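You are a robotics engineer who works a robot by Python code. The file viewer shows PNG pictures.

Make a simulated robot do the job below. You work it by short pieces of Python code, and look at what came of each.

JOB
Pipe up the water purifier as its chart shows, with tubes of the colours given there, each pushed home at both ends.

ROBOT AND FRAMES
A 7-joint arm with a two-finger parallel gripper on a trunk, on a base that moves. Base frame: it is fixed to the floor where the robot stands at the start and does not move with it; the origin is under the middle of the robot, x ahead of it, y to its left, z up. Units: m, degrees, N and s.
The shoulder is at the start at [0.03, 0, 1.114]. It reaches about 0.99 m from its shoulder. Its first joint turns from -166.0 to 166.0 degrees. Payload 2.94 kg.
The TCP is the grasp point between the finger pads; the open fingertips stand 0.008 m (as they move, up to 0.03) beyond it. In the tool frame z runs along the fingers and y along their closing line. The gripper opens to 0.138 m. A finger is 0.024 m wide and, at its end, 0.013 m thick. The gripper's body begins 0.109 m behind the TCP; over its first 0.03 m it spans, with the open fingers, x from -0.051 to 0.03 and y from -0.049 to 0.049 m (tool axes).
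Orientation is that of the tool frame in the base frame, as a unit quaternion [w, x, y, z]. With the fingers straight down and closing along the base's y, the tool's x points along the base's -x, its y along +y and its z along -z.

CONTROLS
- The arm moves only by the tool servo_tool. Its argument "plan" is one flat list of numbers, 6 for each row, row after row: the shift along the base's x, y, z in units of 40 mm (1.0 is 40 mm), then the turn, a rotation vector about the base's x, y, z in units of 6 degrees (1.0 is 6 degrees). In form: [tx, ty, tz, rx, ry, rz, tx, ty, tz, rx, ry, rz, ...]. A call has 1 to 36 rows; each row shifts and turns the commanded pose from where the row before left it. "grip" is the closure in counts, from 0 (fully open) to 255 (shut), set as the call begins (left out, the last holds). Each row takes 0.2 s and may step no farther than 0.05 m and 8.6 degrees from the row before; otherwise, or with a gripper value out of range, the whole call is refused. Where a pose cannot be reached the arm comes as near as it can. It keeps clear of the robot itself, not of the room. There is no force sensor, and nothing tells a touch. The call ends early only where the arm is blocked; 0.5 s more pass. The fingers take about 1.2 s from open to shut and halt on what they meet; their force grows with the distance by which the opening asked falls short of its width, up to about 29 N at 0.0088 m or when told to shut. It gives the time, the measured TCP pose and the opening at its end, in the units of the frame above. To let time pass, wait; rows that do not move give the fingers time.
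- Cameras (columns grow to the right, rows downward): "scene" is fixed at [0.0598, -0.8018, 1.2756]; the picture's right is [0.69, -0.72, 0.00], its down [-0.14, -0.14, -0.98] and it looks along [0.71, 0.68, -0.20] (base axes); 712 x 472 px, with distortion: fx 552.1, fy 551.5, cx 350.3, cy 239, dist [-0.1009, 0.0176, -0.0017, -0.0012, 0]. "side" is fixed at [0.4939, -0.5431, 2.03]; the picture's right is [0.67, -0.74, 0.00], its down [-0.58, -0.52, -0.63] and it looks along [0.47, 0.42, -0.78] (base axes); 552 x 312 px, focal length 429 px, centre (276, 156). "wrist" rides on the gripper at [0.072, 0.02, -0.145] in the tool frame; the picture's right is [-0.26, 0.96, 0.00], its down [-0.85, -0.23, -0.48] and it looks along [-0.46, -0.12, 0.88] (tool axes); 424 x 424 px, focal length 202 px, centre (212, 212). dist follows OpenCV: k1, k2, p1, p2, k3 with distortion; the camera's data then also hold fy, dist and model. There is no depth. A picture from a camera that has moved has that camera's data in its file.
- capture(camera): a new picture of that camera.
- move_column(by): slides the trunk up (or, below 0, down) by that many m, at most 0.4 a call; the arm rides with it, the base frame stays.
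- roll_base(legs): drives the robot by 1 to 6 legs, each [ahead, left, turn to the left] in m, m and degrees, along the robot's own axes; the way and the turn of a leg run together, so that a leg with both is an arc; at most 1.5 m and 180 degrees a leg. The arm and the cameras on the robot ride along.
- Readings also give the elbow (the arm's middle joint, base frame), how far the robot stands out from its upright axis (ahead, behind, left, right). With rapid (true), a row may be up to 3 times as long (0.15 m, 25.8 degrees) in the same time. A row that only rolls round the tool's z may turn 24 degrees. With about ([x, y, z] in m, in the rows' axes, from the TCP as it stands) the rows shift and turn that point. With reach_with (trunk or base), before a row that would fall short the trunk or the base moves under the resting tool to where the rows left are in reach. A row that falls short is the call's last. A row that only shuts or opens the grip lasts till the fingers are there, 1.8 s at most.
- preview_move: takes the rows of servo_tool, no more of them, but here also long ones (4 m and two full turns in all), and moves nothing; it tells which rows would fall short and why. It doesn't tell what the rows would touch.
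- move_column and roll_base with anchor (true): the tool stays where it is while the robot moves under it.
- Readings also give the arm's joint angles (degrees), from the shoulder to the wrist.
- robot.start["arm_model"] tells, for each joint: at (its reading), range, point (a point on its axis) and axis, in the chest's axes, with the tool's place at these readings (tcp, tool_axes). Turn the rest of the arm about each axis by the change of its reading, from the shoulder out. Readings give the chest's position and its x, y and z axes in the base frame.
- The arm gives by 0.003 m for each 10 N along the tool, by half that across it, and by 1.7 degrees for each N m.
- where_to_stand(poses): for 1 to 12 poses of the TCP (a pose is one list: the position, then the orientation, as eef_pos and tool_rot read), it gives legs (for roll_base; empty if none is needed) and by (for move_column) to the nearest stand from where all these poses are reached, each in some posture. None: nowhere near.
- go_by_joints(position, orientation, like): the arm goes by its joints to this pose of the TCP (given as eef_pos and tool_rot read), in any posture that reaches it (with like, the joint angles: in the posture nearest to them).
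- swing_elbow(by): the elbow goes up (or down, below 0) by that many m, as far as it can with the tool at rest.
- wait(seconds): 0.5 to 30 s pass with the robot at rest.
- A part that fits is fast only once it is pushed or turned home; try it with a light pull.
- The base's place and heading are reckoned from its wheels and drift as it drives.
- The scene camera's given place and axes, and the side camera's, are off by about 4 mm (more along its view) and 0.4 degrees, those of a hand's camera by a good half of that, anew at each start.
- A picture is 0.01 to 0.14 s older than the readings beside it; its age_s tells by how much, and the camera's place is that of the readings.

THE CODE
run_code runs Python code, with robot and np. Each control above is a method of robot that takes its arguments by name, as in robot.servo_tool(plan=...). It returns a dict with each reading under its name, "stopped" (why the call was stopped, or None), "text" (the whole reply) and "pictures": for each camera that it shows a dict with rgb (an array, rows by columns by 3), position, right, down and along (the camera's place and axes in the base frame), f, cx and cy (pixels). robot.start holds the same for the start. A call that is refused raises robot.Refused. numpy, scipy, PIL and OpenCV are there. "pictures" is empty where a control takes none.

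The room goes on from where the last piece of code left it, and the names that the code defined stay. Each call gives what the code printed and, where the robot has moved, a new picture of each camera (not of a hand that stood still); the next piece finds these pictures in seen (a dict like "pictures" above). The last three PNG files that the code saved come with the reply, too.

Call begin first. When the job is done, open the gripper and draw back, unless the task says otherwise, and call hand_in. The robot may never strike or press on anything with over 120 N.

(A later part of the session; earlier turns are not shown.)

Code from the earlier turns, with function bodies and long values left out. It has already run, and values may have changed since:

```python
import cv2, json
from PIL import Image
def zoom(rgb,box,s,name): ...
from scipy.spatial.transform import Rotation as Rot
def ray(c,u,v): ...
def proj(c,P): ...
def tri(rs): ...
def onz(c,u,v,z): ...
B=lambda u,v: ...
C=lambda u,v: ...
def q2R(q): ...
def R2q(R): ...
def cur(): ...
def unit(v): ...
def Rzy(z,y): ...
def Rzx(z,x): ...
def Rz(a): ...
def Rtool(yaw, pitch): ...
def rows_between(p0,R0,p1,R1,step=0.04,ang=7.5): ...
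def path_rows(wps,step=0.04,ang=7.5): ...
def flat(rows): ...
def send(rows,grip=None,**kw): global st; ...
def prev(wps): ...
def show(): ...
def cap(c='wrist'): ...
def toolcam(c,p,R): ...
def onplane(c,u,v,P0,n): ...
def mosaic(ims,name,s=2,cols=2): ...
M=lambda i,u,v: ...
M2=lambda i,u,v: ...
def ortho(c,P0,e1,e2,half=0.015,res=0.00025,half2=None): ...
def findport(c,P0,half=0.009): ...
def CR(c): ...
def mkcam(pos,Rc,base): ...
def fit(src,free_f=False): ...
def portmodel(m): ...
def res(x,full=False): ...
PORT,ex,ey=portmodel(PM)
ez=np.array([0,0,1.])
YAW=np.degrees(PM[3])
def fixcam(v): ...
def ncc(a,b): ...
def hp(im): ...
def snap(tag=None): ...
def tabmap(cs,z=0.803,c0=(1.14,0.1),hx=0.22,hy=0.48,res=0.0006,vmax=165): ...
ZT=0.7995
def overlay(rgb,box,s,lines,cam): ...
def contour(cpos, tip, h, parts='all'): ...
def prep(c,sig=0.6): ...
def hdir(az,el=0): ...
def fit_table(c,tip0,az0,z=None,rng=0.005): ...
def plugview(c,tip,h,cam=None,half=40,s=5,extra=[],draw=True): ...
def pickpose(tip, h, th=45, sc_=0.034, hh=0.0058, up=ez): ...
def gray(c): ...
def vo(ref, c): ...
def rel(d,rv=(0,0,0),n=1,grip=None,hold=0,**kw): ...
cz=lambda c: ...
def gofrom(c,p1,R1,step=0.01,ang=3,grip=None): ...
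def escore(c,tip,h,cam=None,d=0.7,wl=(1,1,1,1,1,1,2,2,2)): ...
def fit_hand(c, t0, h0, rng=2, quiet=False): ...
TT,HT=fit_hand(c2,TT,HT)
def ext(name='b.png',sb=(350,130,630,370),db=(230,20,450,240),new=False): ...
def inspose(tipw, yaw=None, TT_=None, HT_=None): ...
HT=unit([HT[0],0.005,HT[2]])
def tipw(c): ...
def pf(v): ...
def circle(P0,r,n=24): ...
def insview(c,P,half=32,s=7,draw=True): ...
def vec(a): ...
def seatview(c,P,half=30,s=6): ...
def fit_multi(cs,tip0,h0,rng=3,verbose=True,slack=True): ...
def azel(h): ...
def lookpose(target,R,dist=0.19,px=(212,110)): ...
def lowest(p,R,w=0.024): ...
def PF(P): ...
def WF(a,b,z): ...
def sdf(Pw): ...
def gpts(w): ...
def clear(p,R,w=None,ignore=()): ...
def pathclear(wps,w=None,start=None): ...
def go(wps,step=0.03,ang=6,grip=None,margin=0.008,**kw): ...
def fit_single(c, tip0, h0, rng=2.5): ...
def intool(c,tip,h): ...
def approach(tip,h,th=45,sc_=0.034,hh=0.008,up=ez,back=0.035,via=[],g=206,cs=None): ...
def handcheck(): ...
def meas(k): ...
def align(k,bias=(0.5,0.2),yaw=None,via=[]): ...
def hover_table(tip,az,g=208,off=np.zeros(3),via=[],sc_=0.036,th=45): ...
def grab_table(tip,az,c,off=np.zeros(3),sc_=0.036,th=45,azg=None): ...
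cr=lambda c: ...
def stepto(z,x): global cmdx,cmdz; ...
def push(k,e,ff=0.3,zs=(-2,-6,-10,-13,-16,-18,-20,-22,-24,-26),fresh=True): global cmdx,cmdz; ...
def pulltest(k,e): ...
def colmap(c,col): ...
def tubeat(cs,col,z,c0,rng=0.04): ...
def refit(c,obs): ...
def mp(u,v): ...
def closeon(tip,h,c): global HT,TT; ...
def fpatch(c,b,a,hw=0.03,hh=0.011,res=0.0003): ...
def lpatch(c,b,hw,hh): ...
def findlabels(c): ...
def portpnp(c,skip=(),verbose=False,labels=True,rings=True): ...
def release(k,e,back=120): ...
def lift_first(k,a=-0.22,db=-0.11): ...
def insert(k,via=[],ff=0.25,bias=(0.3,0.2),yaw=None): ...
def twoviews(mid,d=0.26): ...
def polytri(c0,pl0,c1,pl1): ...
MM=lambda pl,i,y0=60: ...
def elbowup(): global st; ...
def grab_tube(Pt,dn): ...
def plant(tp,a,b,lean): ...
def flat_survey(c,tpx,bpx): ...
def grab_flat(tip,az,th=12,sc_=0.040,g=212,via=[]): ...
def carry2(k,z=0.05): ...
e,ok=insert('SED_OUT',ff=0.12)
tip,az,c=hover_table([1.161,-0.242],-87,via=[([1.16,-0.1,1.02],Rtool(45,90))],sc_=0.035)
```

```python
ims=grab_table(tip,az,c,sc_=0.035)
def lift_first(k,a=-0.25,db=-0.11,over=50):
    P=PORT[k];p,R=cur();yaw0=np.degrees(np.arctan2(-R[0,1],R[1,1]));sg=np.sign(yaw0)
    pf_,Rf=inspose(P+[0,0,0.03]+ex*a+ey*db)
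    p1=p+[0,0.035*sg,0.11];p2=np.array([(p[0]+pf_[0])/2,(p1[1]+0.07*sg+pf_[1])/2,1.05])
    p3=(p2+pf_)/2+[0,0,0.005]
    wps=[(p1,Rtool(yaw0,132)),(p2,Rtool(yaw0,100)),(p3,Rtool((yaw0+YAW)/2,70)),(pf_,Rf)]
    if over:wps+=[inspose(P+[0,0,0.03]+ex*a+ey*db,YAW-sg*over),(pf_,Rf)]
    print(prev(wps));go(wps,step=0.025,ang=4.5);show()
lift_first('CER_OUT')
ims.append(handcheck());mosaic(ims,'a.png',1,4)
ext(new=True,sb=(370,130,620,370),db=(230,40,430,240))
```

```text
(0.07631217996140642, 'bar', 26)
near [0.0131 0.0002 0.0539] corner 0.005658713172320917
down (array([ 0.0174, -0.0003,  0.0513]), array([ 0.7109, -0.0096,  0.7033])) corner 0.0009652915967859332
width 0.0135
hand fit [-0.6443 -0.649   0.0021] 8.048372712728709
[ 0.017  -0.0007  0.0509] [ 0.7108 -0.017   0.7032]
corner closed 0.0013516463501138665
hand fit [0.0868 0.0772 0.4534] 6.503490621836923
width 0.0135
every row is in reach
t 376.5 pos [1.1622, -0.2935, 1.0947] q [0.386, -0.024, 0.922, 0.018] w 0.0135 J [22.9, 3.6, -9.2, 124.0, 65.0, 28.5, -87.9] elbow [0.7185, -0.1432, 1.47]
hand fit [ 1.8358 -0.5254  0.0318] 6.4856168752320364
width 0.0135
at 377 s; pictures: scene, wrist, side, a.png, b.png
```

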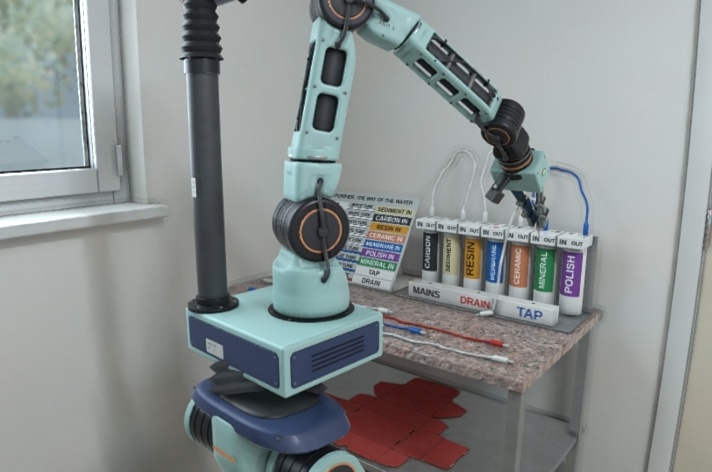

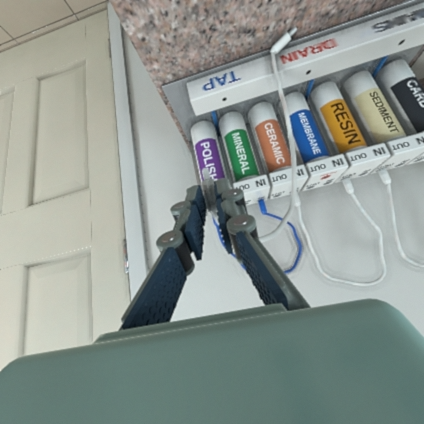

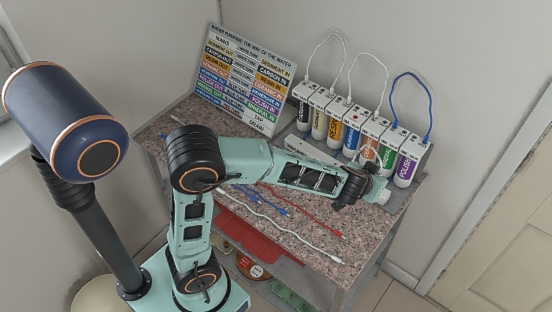

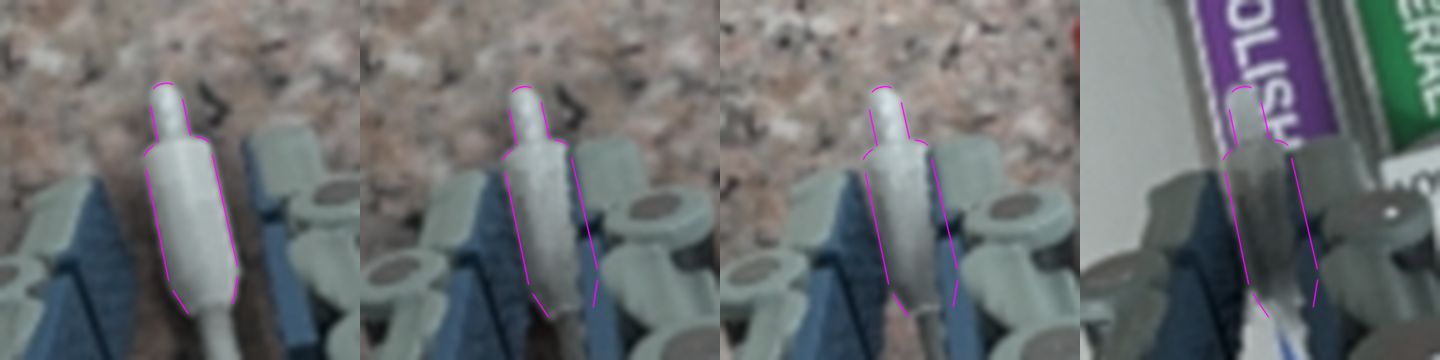

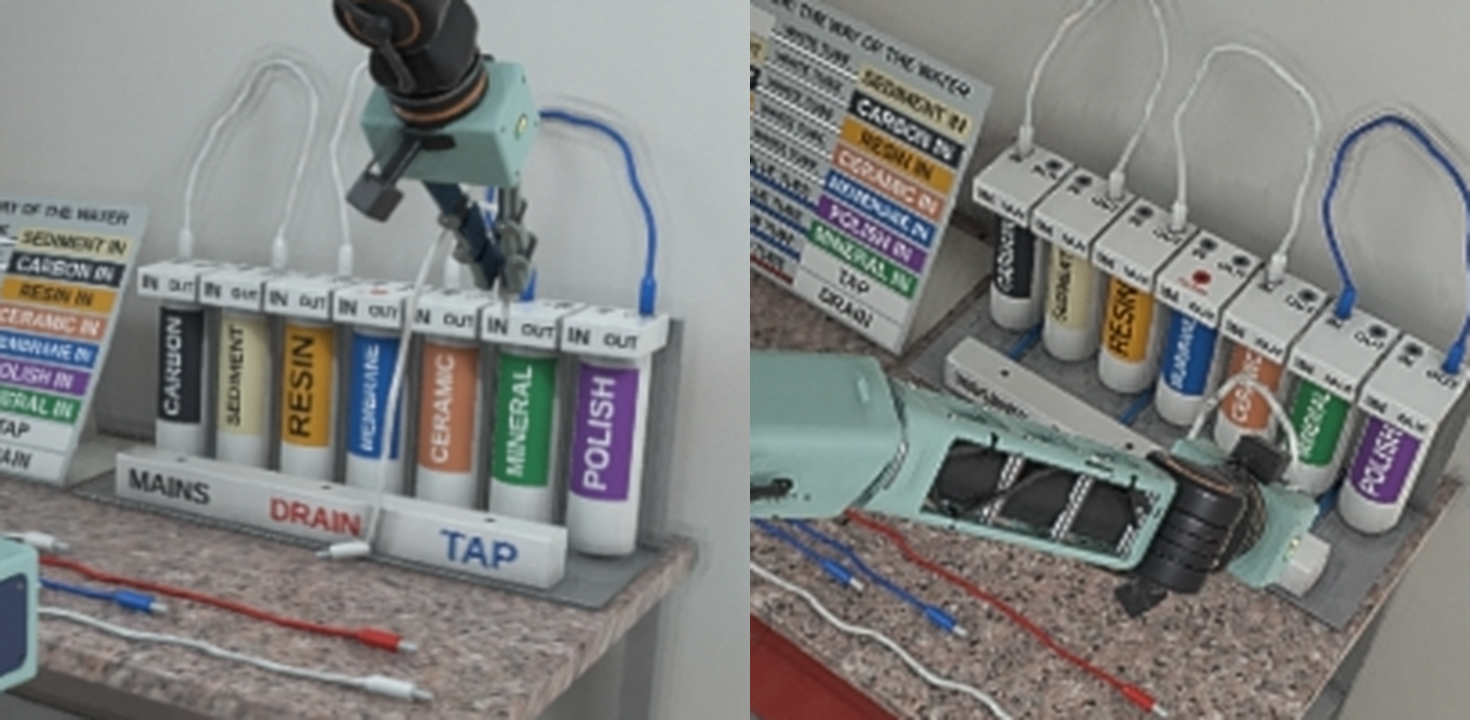

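```python
P=PORT['CER_OUT']
go([inspose(WF(-0.33,-0.17,1.125)),inspose(WF(-0.33,0.03,1.125),YAW+25),inspose(WF(-0.31,0.02,1.05),YAW+25),inspose(WF(-0.27,-0.11,1.045),YAW+25)],step=0.015,ang=4)
go([inspose(WF(-0.15,-0.11,1.045),YAW+15),inspose(P+[0,0,0.03]-ex*0.07)],step=0.015,ang=4);show()
Image.fromarray(handcheck()).save('a.png')
ext(new=True,sb=(370,130,620,370),db=(230,40,430,240))
```

```text
t 389.1 pos [1.3355, -0.1702, 1.0937] q [0.387, -0.025, 0.922, 0.021] w 0.0135 J [-27.2, 27.4, -45.5, 100.4, 70.7, 29.1, -66.1] elbow [0.8477, -0.0544, 1.4236]
hand fit [1.4079 0.5299 0.2014] 5.984515171866915
width 0.0135
at 389 s; pictures: scene, wrist, side, a.png, b.png
```

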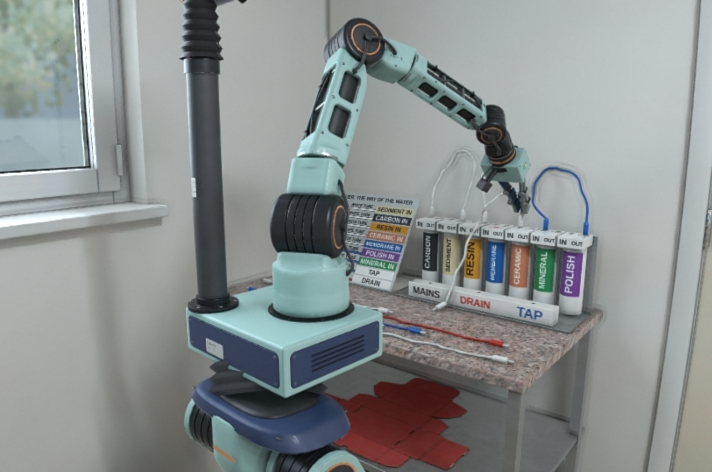

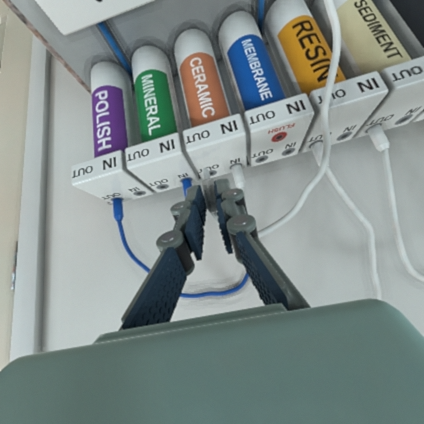

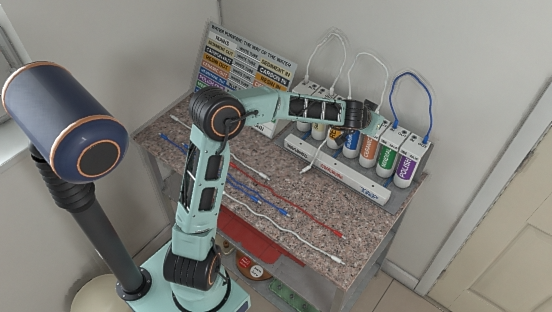

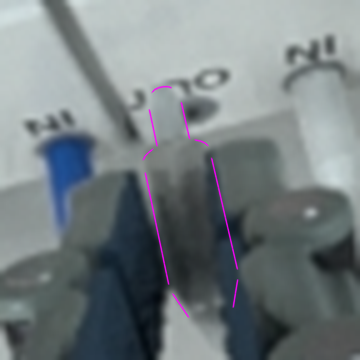

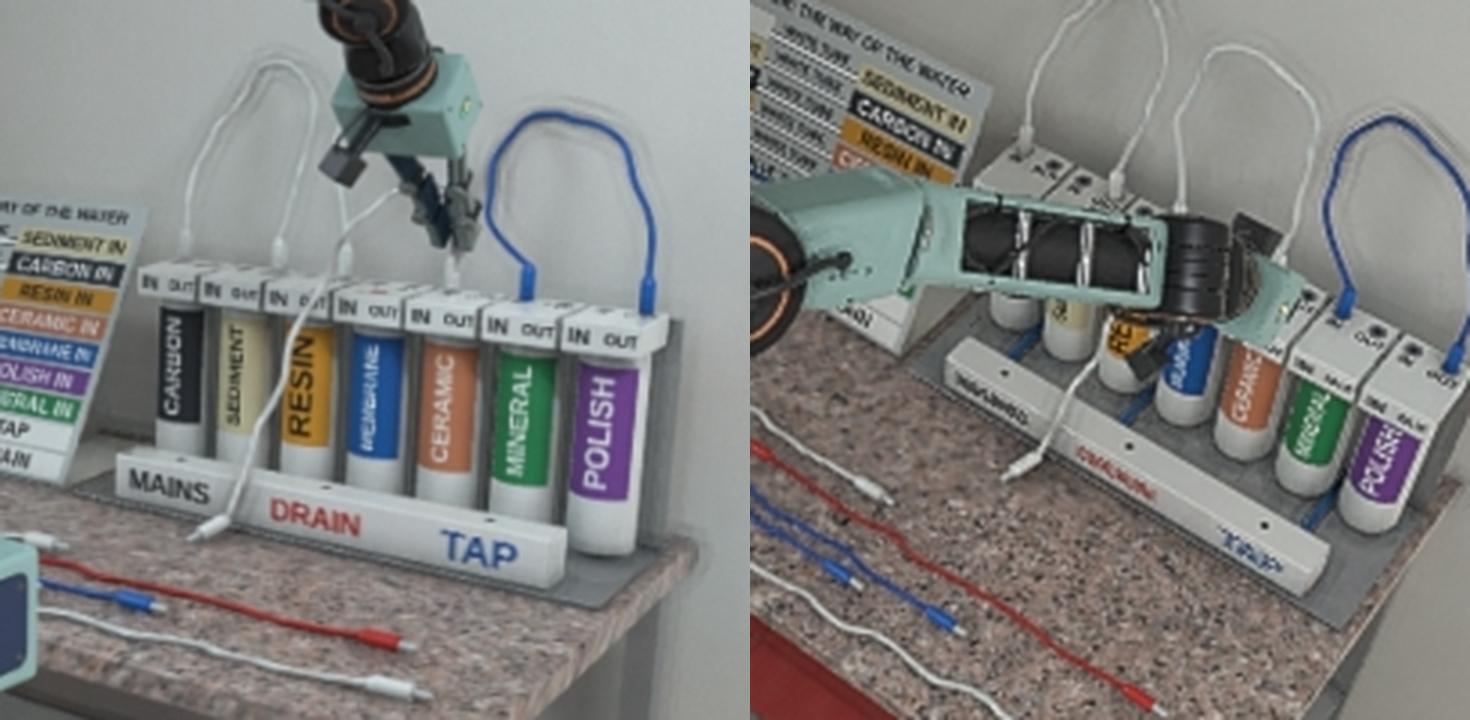

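```python
TT[1]=-0.0003;HT=unit([HT[0],-0.008,HT[2]])
c,e,ims=align('CER_OUT',via=[inspose(P+[0,0,0.018]-ex*0.04)],bias=(0.3,0.2)) if False else (None,None,None)
def align(k,bias=(0.3,0.2),yaw=None,via=[],z0=0.03):
    P=PORT[k]
    go(via+([inspose(P+[0,0,z0],yaw)] if z0 else [])+[inspose(P+[0,0,0.012],yaw)],step=0.012,ang=4,margin=0.005)
    c,e=meas(k);print('hover',e,c['R']@HT);ims=[insview(c,P,26)]
    hw=c['R']@HT;rv=np.degrees(np.cross(hw,-ez))
    rel(vec([bias[0]-e[0],bias[1]-e[1],4-e[2]]),rv,n=3,about=[float(x) for x in c['R']@TT])
    for i in range(3):
        c,e=meas(k);print('near',e)
        if np.hypot(e[0]-bias[0],e[1]-bias[1])<0.7:break
        rel(vec([0.8*(bias[0]-e[0]),0.8*(bias[1]-e[1]),0]),n=1)
    ims+=[insview(c,P,26),insview(c,P,26,draw=False)]
    return c,e,ims
def finish(k,e,ff):
    c,e,im2,ok=push(k,e,ff=ff)
    if ok:
        c,e,ok=pulltest(k,e);im2.append(insview(c,PORT[k],20,6,draw=False))
    print('OK' if ok else 'FAILED');ims=im2[:2]+im2[-3:]
    if ok:ims.append(cv2.resize(release(k,e),(240,240)))
    mosaic(ims,'a.png',1,6);return e,ok
c,e,ims=align('CER_OUT',via=[inspose(P+[0,0,0.014]-ex*0.04)],z0=0)
mosaic(ims,'a.png',1,3)
```

```text
hover [-0.074  -0.4685 11.3924] [-0.0037 -0.0044 -1.    ]
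near [-0.4255 -0.3332  4.796 ]
near [0.2864 0.7446 4.583 ]
at 392 s; pictures: scene, wrist, side, a.png
```

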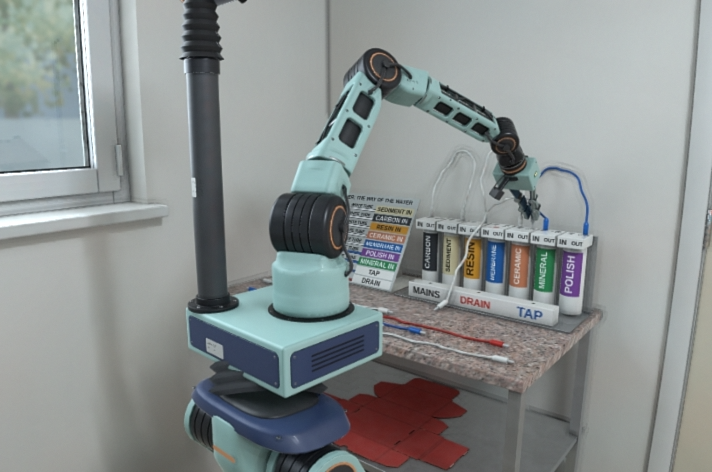

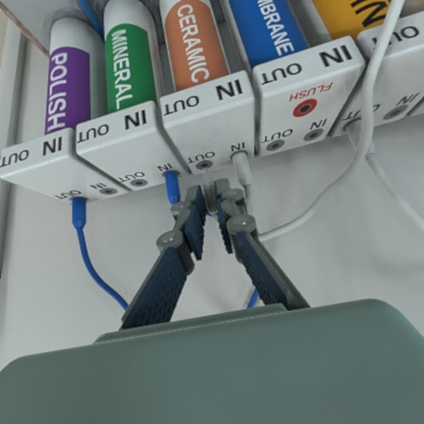

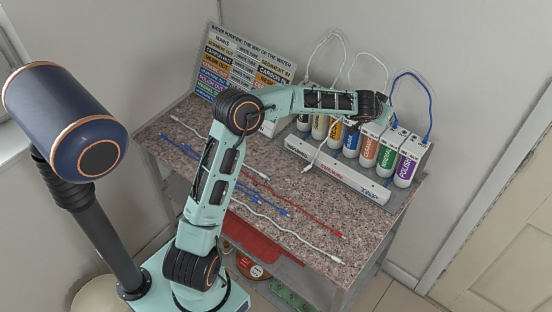

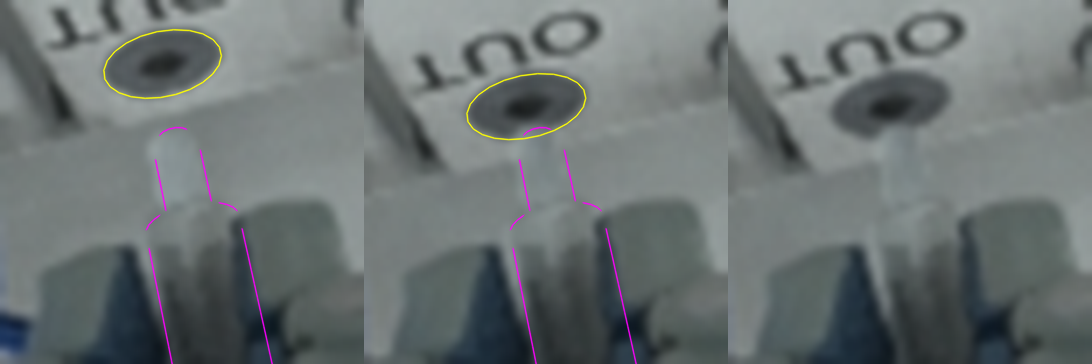

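```python
e,ok=finish('CER_OUT',e,0.25)
if ok:
    go([([1.2,-0.1,1.02],Rtool(YAW,55))]);elbowup()
    w_=lookpose(WF(-0.19,0.07,0.81),Rtool(YAW,70),0.27,(212,130));print(w_[0]);go([w_]);cs=[snap()];show()
    Image.fromarray(cs[0]['rgb'][30:280,90:340]).resize((750,750),Image.LANCZOS).save('b.png')
```

```text
cmd -2 0.0 [ 0.5  1.  -1.9] [-0.001 -0.004] | cmd -6 0.0 [ 0.5  0.6 -3.8] [ 0.001 -0.002] | cmd -10 -0.9 [ 0.5  0.6 -6.8] [0.002 0.002] | cmd -13 -0.9 [ 0.5  0.6 -8.1] [0.006 0.001] | cmd -16 -1.3 [ 0.5  0.6 -9.1] [0.012 0.002] | cmd -18 -1.6 [ 0.4  0.5 -9.7] [0.014 0.004] | cmd -20 -2.0 [ -0.3   0.3 -12.3] [0.012 0.003] | cmd -22 -1.8 [ -0.2   0.3 -14. ] [0.011 0.003] | cmd -24 -1.9 [ -0.2   0.3 -14. ] [0.015 0.002] | 
pull: cmd -10.0 [ -0.4   0.3 -14. ]
OK
[ 1.2289 -0.0331  0.9417]
t 406.7 pos [1.2294, -0.033, 0.9419] q [0.173, -0.029, 0.984, 0.004] w 0.0218 J [-39.3, 33.1, -37.5, 106.3, 35.7, 30.4, -22.3] elbow [0.8521, 0.0038, 1.4001]
at 407 s; pictures: scene, wrist, side, a.png, b.png
```

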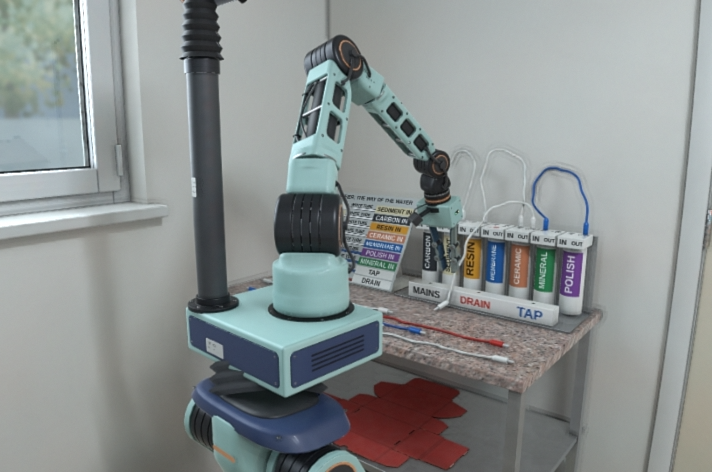

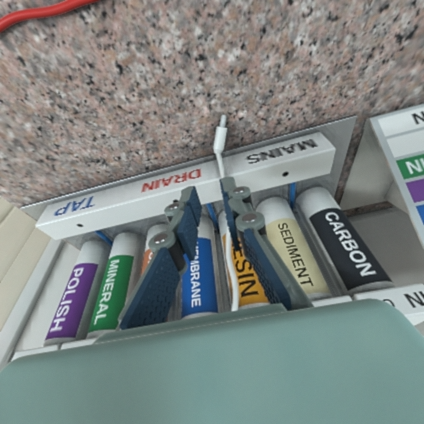

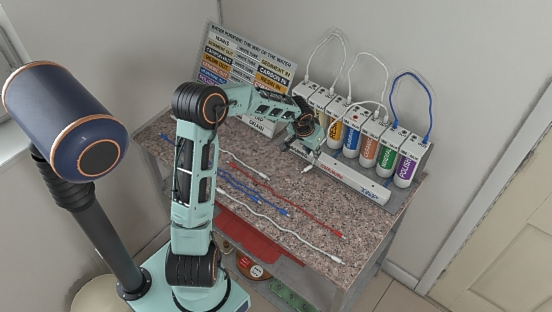

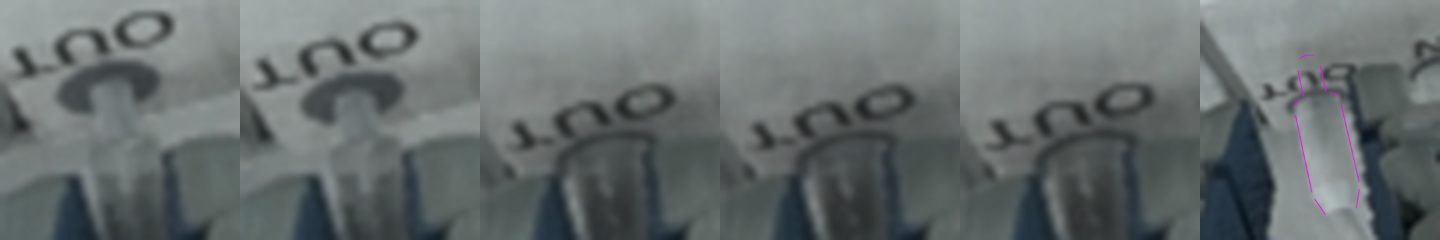

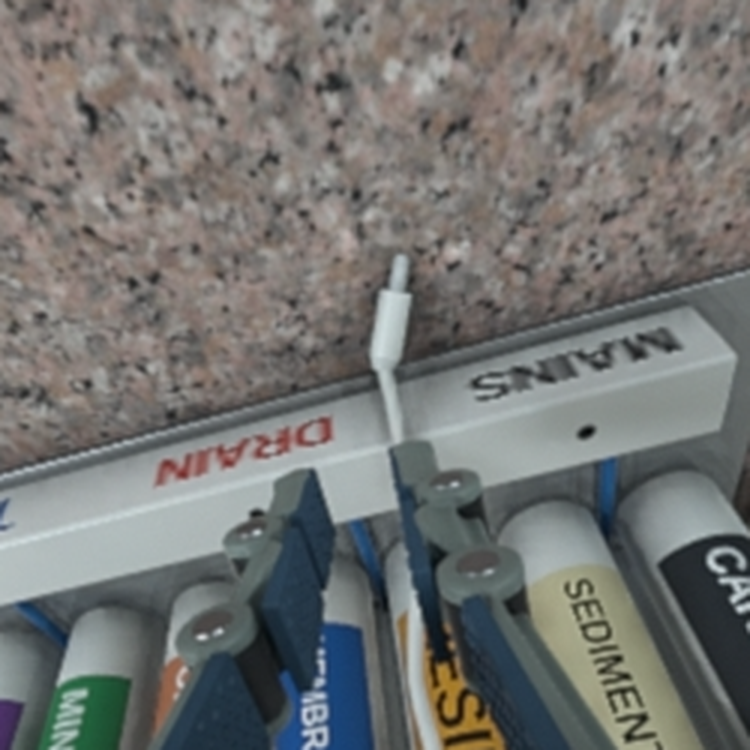

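```python
def survey(c,tpx,bpx):
    t0=onz(c,*tpx,ZT+0.005);mid=t0+ex*0.02+[0,0,0.006];out=[c]
    for px in[(105,160),(330,130)]:
        w_=lookpose(mid,Rtool(YAW,62),0.25,px)
        while clear(*w_)[0]<0.02:w_=(w_[0]+[-0.004,0,0.004],w_[1])
        p=cur()[0];go([([1.17,p[1],0.92],w_[1]),([1.17,w_[0][1],0.92],w_[1]),w_]);out.append(snap())
    best=None
    o_,d_=ray(c,*bpx)
    for zb in(0.806,0.815,0.825,0.835):
        b0=onz(c,*bpx,zb);h0=unit(onz(c,*tpx,max(0.8015,0.806-(zb-0.806)*0.3))-b0);t_=onz(c,*tpx,max(0.8015,0.806-(zb-0.806)*0.3))
        s_=sum(escore(q,t_,h0,d=1.5) for q in out)
        if best is None or s_>best[0]:best=(s_,t_,h0)
    t,h=fit_multi(out,best[1],best[2],rng=3);print(PF(t))
    mosaic([plugview(q,t,h,half=32) for q in out],'a.png',1,3)
    return out,t,h
cs,tip,h=survey(cs[0],(90+402/3-.5,30+255/3-.5),(90+385/3-.5,30+370/3-.5))
```

```text
multi [ 1.2207 -0.0012  0.8025] [-0.8599  0.3532 -0.3685] az 157.7 el -21.6 [np.float64(8.24), np.float64(8.41), np.float64(8.82)]
[[-0.2001  0.0891  0.8025]]
at 412 s; pictures: scene, wrist, side, a.png
```

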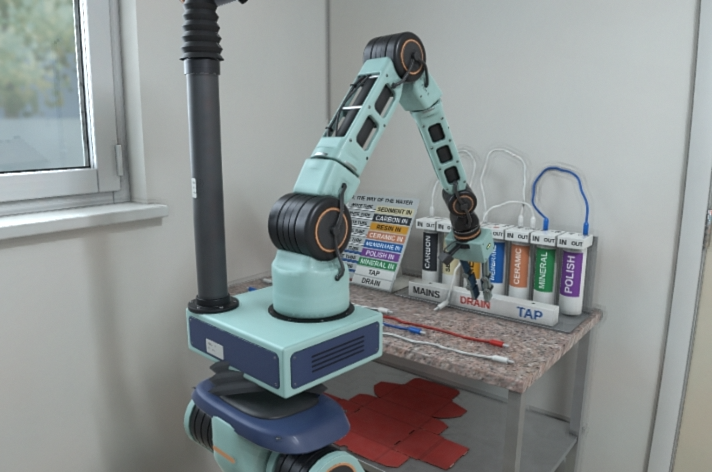

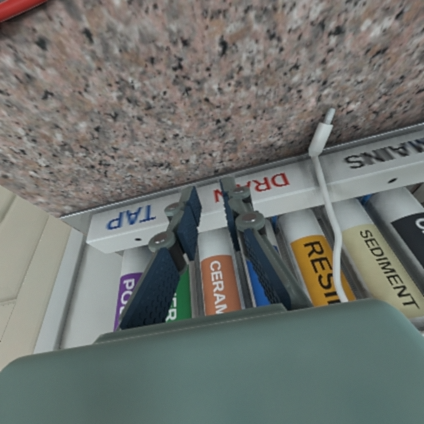

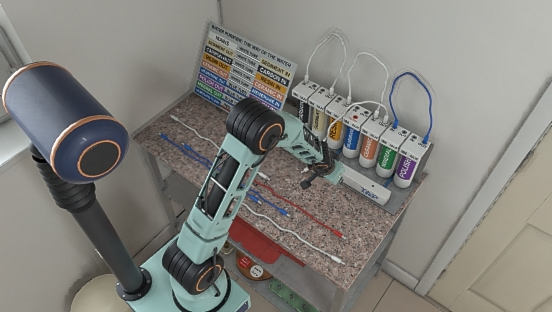

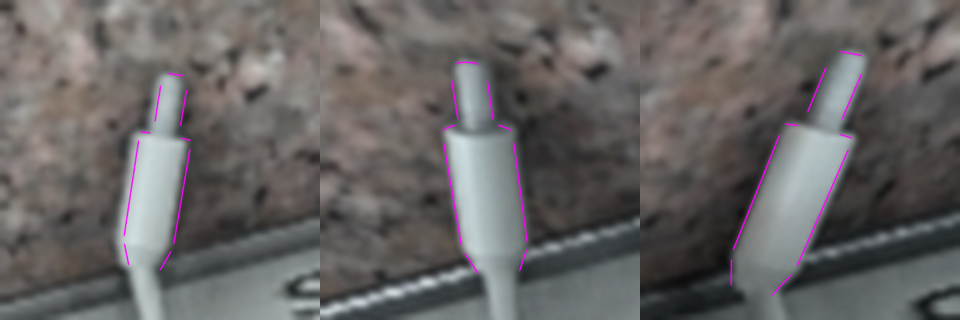

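```python
def gsearch(tip,h,w=0.021):
    u0=unit(ez-h*h[2]);out=[]
    for th in(8,10,12,15,20,25,30,35,45):
        t=np.radians(th);sc_=max(0.0345,0.0165+0.024*np.cos(t));best=None
        for roll in range(-40,41,5):
            up=Rot.from_rotvec(h*np.radians(roll)).apply(u0)
            for hh in(0.006,):
                pp,Rp=pickpose(tip,h,th,sc_,hh,up);g=gpts(w);d=sdf(pp+g[:,:3]@Rp.T)
                ct=(d['table']-g[:,3]).min();cb=min((d[k]-g[:,3]).min() for k in d if k!='table')
                s_=min(cb,ct+0.004)-abs(roll)*2e-5
                if best is None or s_>best[0]:best=(s_,th,roll,round(sc_,4),round(cb*1e3,1),round(ct*1e3,1))
        print(best[1:])
gsearch(tip,h)
```

```text
(8, -10, np.float64(0.0403), np.float64(6.3), np.float64(2.8))
(10, -10, np.float64(0.0401), np.float64(6.4), np.float64(3.6))
(12, -10, np.float64(0.04), np.float64(6.5), np.float64(4.3))
(15, -15, np.float64(0.0397), np.float64(7.4), np.float64(3.6))
(20, -20, np.float64(0.0391), np.float64(8.7), np.float64(3.5))
(25, -20, np.float64(0.0383), np.float64(7.0), np.float64(4.4))
(30, -25, np.float64(0.0373), np.float64(6.6), np.float64(2.4))
(35, -30, np.float64(0.0362), np.float64(6.1), np.float64(0.6))
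(45, -30, 0.0345, np.float64(0.7), np.float64(-0.1))
at 412 s; pictures: none, as the robot has not moved
```

```python
def approach(tip,h,th,roll,cs,hh=0.006,g=212,back=0.03):
    t=np.radians(th);sc_=max(0.035,0.017+0.024*np.cos(t))
    def gp(tip,h):return pickpose(tip,h,th,sc_,hh,Rot.from_rotvec(h*np.radians(roll)).apply(unit(ez-h*h[2])))
    pp,Rp=gp(tip,h);hv=pp-Rp[:,2]*back-ex*0.008;p=cur()[0]
    go([([1.17,p[1],0.92],cur()[1]),([1.17,hv[1],0.91],Rp),(hv,Rp)],grip=g,margin=0.005,step=0.02,ang=5)
    c=snap();tip,h=fit_multi(cs+[c],tip,h,rng=1.5);ims=[plugview(c,tip,h,half=36)]
    pp,Rp=gp(tip,h);cl=clear(pp,Rp);print(cl);assert cl[0]>0.001
    gofrom(c,pp-Rp[:,2]*0.006,Rp,step=0.006)
    c=snap();tip,h=fit_single(c,tip,h);pp,Rp=gp(tip,h)
    gofrom(c,pp,Rp,step=0.004)
    c=snap();t2,h2=fit_single(c,tip,h);print('in tool',*intool(c,t2,h2),'want',*intool({'p':pp,'R':Rp},tip,h))
    return t2,h2,c,ims+[plugview(c,t2,h2,half=36)]
tip,h,c,ims=approach(tip,h,22,-20,cs[1:])
t1,h1=intool(c,tip,h)
if abs(t1[1])<0.002 and abs(h1[1])<0.04:
    ims.append(closeon(tip,h,c));rel([0,0,0.025]-0.012*ex,n=4);ims.append(handcheck())
mosaic(ims,'a.png',1,4)
```

```text
multi [ 1.2206 -0.0006  0.802 ] [-0.8471  0.3686 -0.3829] az 156.5 el -22.5 [np.float64(8.4), np.float64(9.04), np.float64(8.35)]
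(0.003902421746547202, 'table', 17)
single [ 0.79   -0.2363  0.278 ] 9.22
single [-0.4406  0.6957  0.0441] 9.81
in tool [0.0271 0.     0.0379] [ 0.9269 -0.0058  0.3753] want [ 0.0266 -0.      0.0391] [0.9272 0.     0.3746]
width 0.013
hand fit [ 0.2743 -0.7701 -0.354 ] 9.10680833138571
[ 0.0274 -0.0007  0.038 ] [ 0.9268 -0.019   0.3752]
hand fit [ 0.0957 -0.1575 -0.1235] 8.04447305686377
width 0.013
at 420 s; pictures: scene, wrist, side, a.png
```

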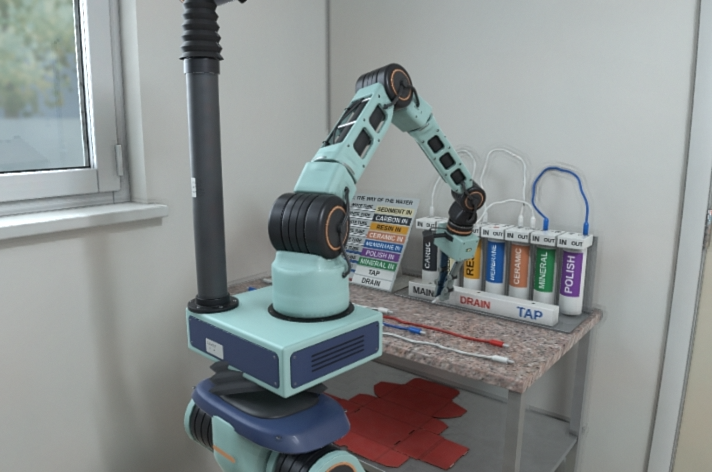

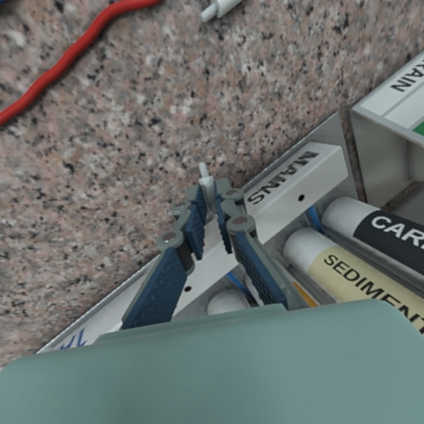

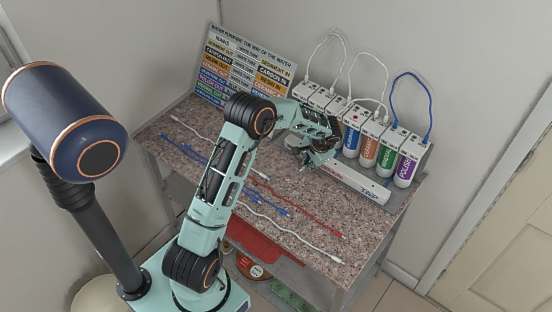

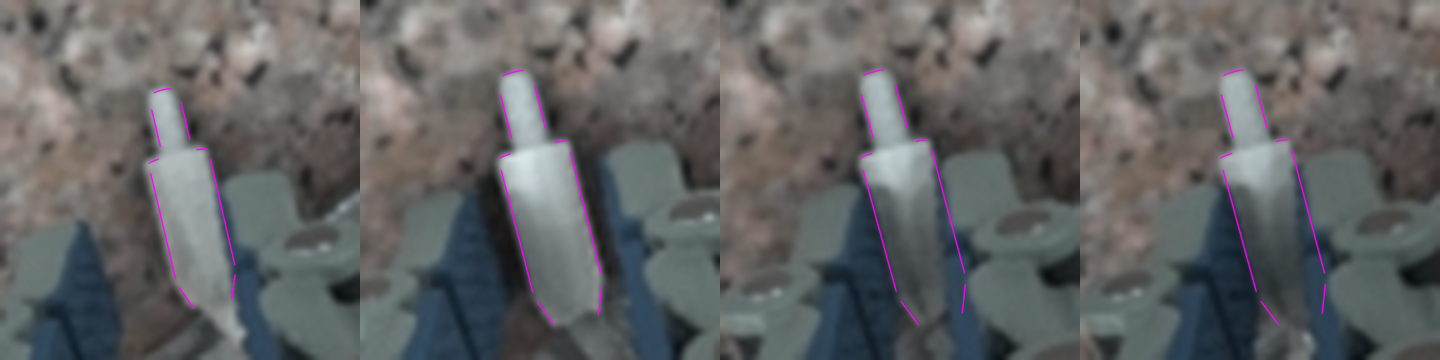

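```python
def carry2(k,z=0.04):
    P=PORT[k];p,R=cur();yaw0=np.degrees(np.arctan2(-R[0,1],R[1,1]));pf_,Rf=inspose(P+[0,0,z]-ex*0.14)
    wps=[(p+[-0.02,0,0.05],Rtool(yaw0*0.6,82)),([1.215,(p[1]+pf_[1])/2,1.0],Rtool(0,50)),(pf_,Rf),inspose(P+[0,0,0.02]-ex*0.03)]
    print(prev(wps),pathclear(wps),clear(*inspose(P+[0,0,-0.0145])))
    go(wps,step=0.02,ang=4);show()
    return handcheck()
HT=unit([HT[0],-0.012,HT[2]])
i0=carry2('MEM_IN')
c,e,ims=align('MEM_IN',z0=0)
mosaic([cv2.resize(i0,(364,364))]+ims,'a.png',1,4)
```

```text
every row is in reach (0.024853310328233458, 'bar', 60) (0.002490665274107684, 'heads', 17)
t 426.7 pos [1.3707, -0.0632, 1.074] q [0.558, -0.02, 0.829, 0.018] w 0.013 J [-12.4, 27.7, -8.5, 111.6, -0.8, -27.0, 5.3] elbow [0.8641, -0.0843, 1.415]
hand fit [-0.5746 -0.1093 -0.2424] 4.562153712817084
width 0.013
hover [-0.5347  0.0497 11.9961] [-0.0021 -0.0063 -1.    ]
near [ 0.3048 -0.0786  4.2194]
at 429 s; pictures: scene, wrist, side, a.png
```

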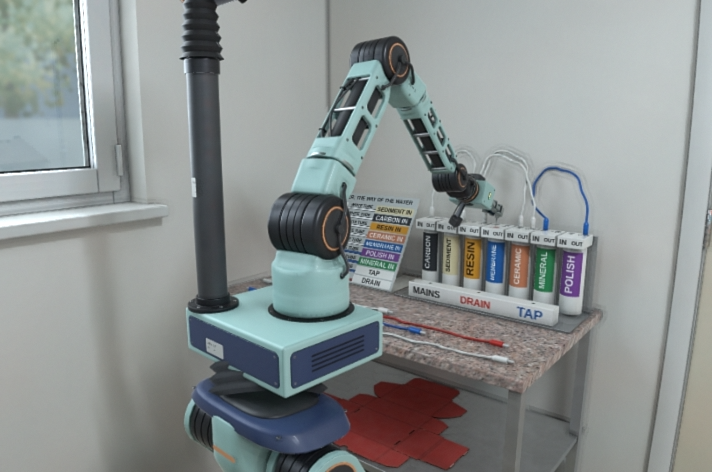

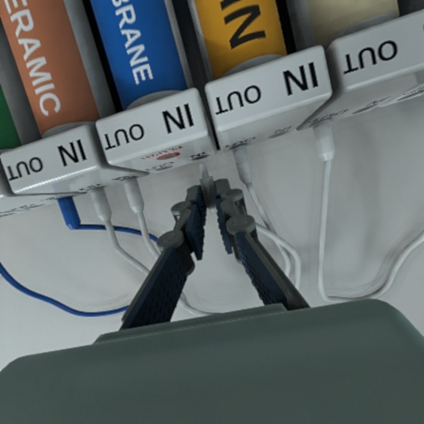

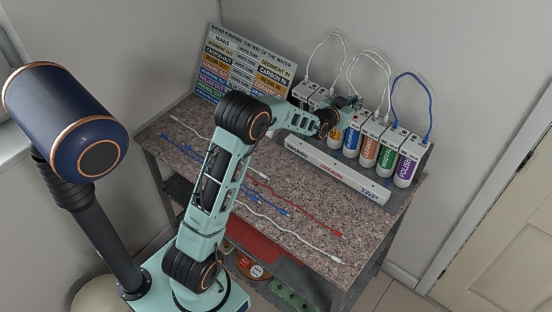

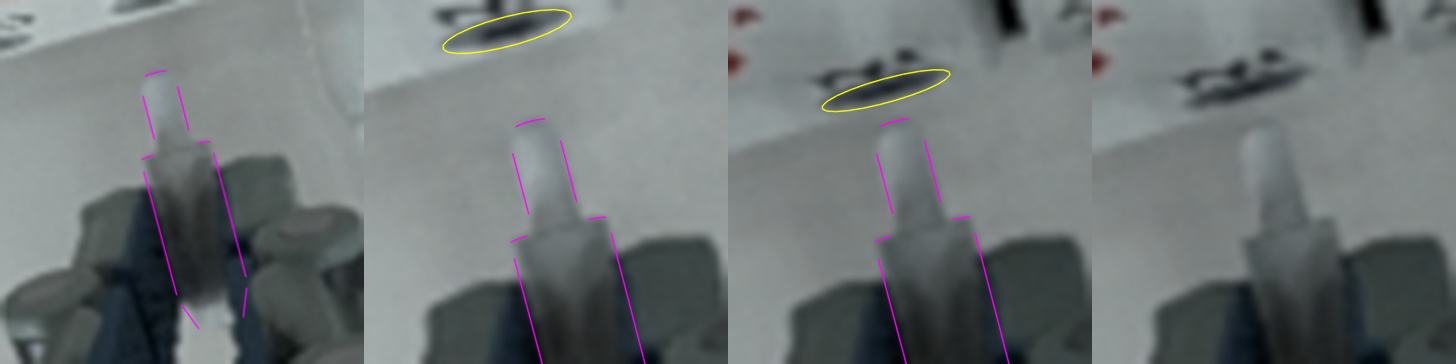

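```python
e,ok=finish('MEM_IN',e,0.15)
ext(new=True,sb=(370,120,620,310),db=(260,20,440,200))
```

```text
cmd -2 0.0 [ 0.2  0.5 -1.6] [-0.     0.006] | cmd -6 0.0 [-0.3  0.  -3.9] [0.001 0.006] | cmd -10 -0.5 [-0.3  0.  -7.8] [0.004 0.005] | cmd -13 -0.4 [-0.3  0.1 -8.4] [0.009 0.006] | cmd -16 -0.8 [-0.2  0.1 -9.2] [0.013 0.006] | cmd -18 -1.0 [-0.1  0.1 -9.6] [0.015 0.006] | cmd -20 -1.2 [  0.    0.  -10.2] [0.018 0.007] | cmd -22 -1.4 [ -0.    0.  -14.3] [0.017 0.007] | cmd -24 -1.1 [  0.    0.1 -14.1] [0.019 0.007] | 
pull: cmd -10.1 [ -0.2   0.  -14.4]
OK
at 441 s; pictures: scene, wrist, side, a.png, b.png
```

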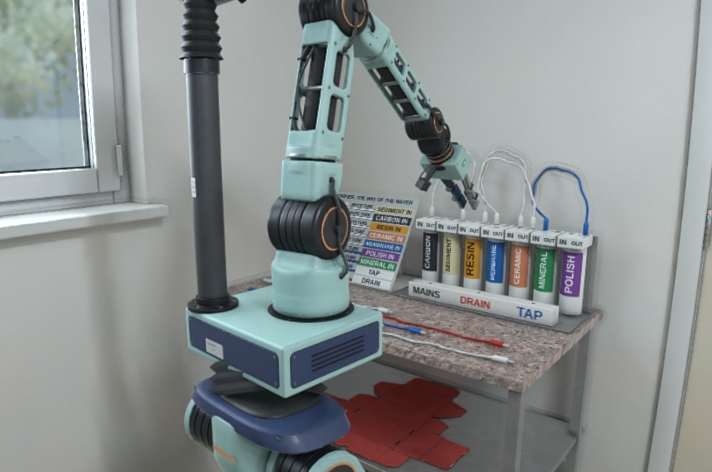

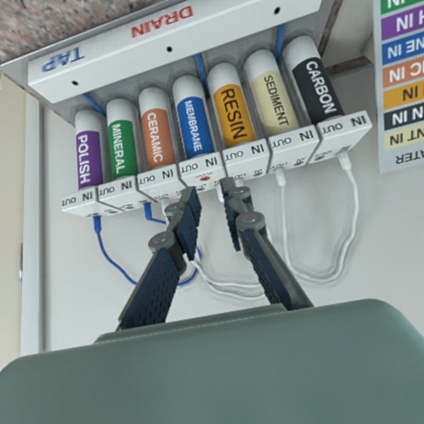

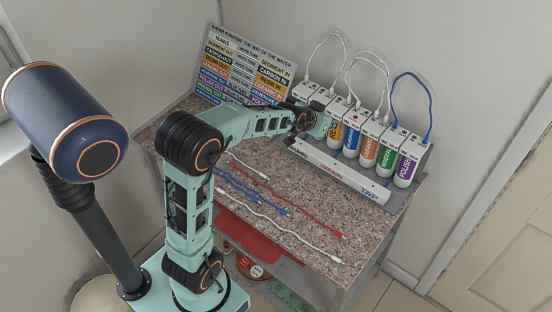

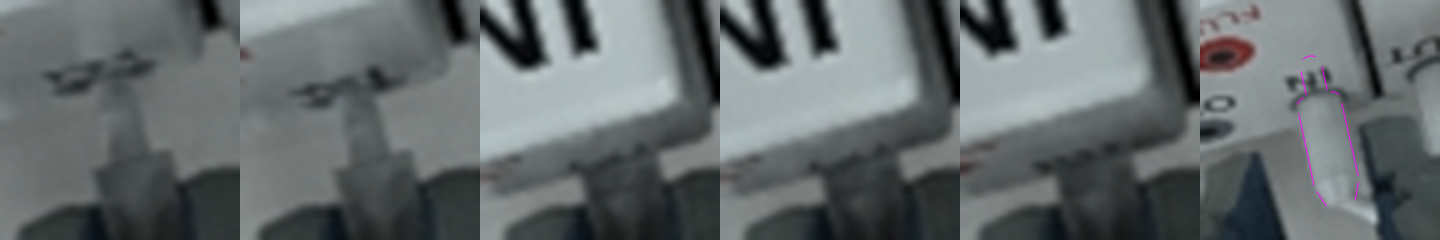

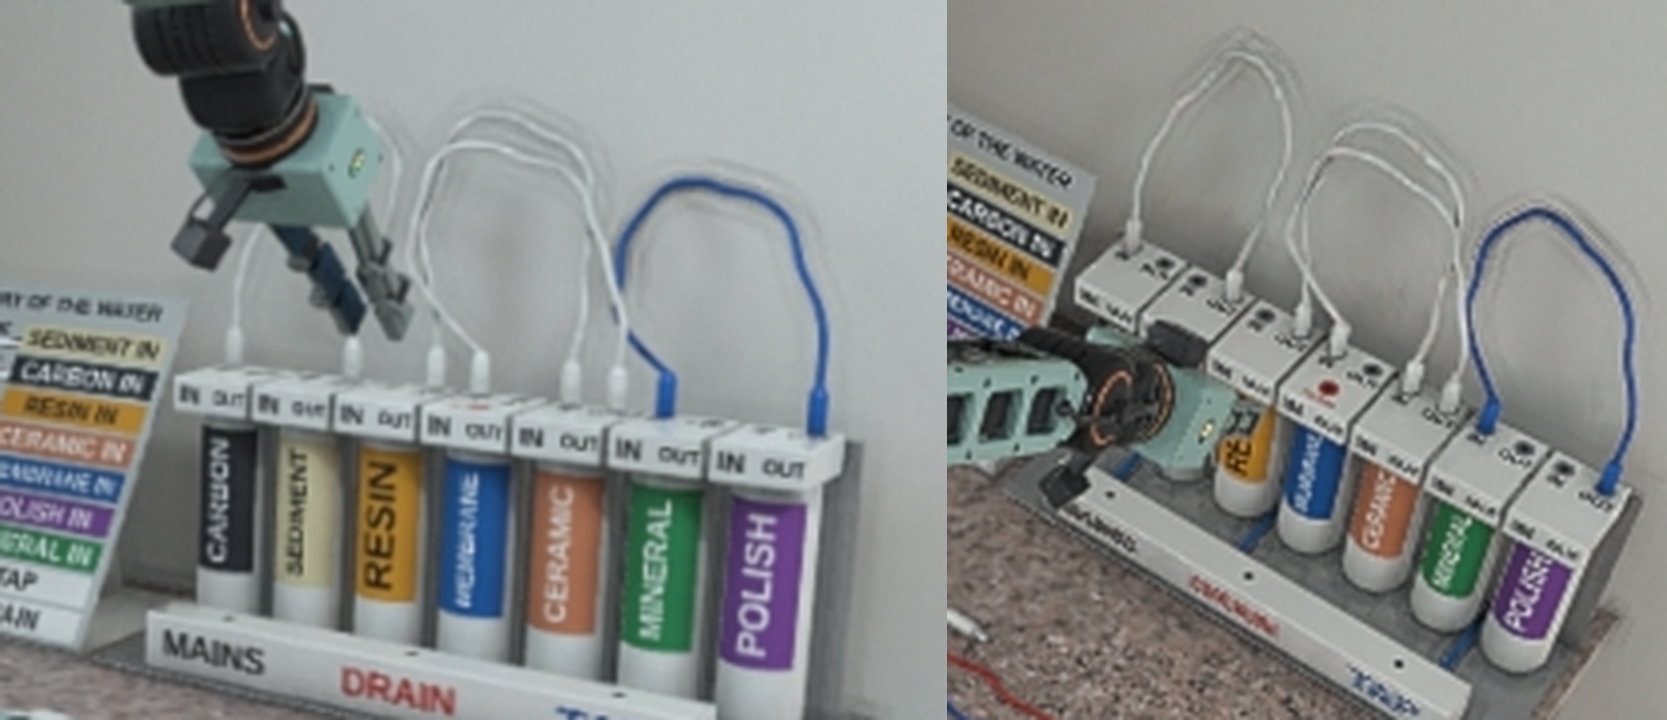

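```python
tip,az,c=hover_table([1.12,0.06],-87,g=212,via=[([1.14,0.03,1.02],Rtool(45,90))],sc_=0.035);show()
Image.fromarray(plugview(c,tip,hdir(az),half=36)).save('a.png')
```

```text
table fit [1.1192 0.0607 0.806 ] -86.79096176838233 7.86086320513056
t 446.2 pos [1.117, 0.1067, 0.8513] q [0.265, 0.67, -0.634, 0.282] w 0.0226 J [-37.9, 60.9, 10.3, 73.9, -41.2, 84.2, -28.8] elbow [0.9293, 0.0907, 1.2592]
at 446 s; pictures: scene, wrist, side, a.png
```

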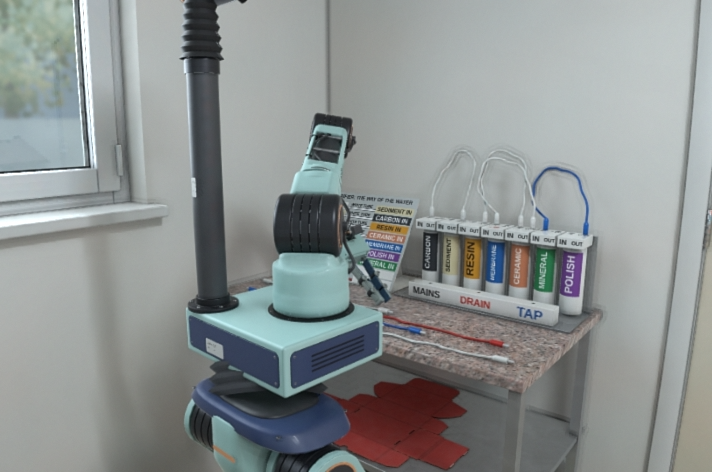

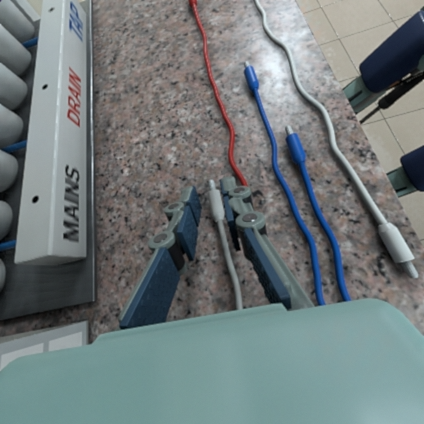

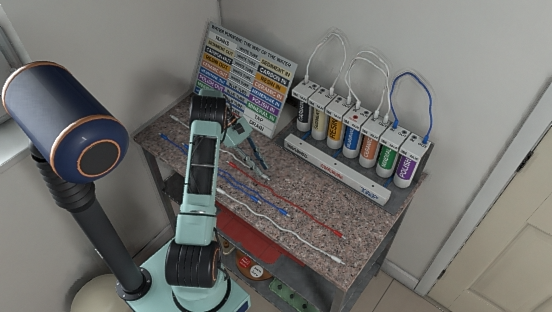

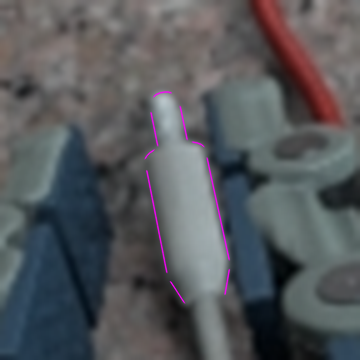

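```python
ims=grab_table(tip,az,c,sc_=0.035)
def lift_drag(k,a=-0.27,db=-0.03,y1=28,y2=15):
    P=PORT[k];p,R=cur();yaw0=np.degrees(np.arctan2(-R[0,1],R[1,1]));sg=np.sign(yaw0)
    pf_,Rf=inspose(P+[0,0,0.03]+ex*a+ey*db*sg,YAW+sg*y1)
    p1=p+[0,0.035*sg,0.11];p2=np.array([(p[0]+pf_[0])/2,(p1[1]+0.07*sg+pf_[1])/2,1.05])
    p3=(p2+pf_)/2+[0,0,0.005]
    wps=[(p1,Rtool(yaw0,132)),(p2,Rtool(yaw0,100)),(p3,Rtool((yaw0+YAW+sg*y1)/2+sg*8,70)),(pf_,Rf)]
    print(prev(wps));go(wps,step=0.025,ang=4.5)
    go([inspose(P+[0,0,0.03]-ex*0.15+ey*db*sg*0.8,YAW+sg*y2),inspose(P+[0,0,0.028]-ex*0.07)],step=0.015,ang=4);show()
lift_drag('RES_IN')
ims.append(handcheck());mosaic(ims,'a.png',1,4)
ext(new=True,sb=(330,130,610,370),db=(190,20,410,240))
```

```text
(0.1143688088516011, 'bar', 21)
near [ 0.0125 -0.0008  0.0536] corner 0.0058105602483654595
down (array([ 0.0177, -0.0001,  0.0502]), array([0.7098, 0.0029, 0.7044])) corner -0.00010867601682840178
width 0.0138
hand fit [ 0.289  -0.2441 -0.326 ] 6.950511389865289
[0.0179 0.     0.0504] [ 0.7098 -0.0043  0.7044]
corner closed -0.00011336629582459068
hand fit [-0.1531  0.0337 -0.2198] 6.948750563795717
width 0.0138
every row is in reach
t 460.9 pos [1.3288, 0.0043, 1.0905] q [0.385, -0.028, 0.922, 0.016] w 0.0138 J [-31.8, 22.7, -23.1, 100.3, 8.4, 13.7, 2.7] elbow [0.8179, -0.0452, 1.4369]
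hand fit [ 0.2751 -0.0596 -0.0061] 5.022677017809067
width 0.0138
at 461 s; pictures: scene, wrist, side, a.png, b.png
```

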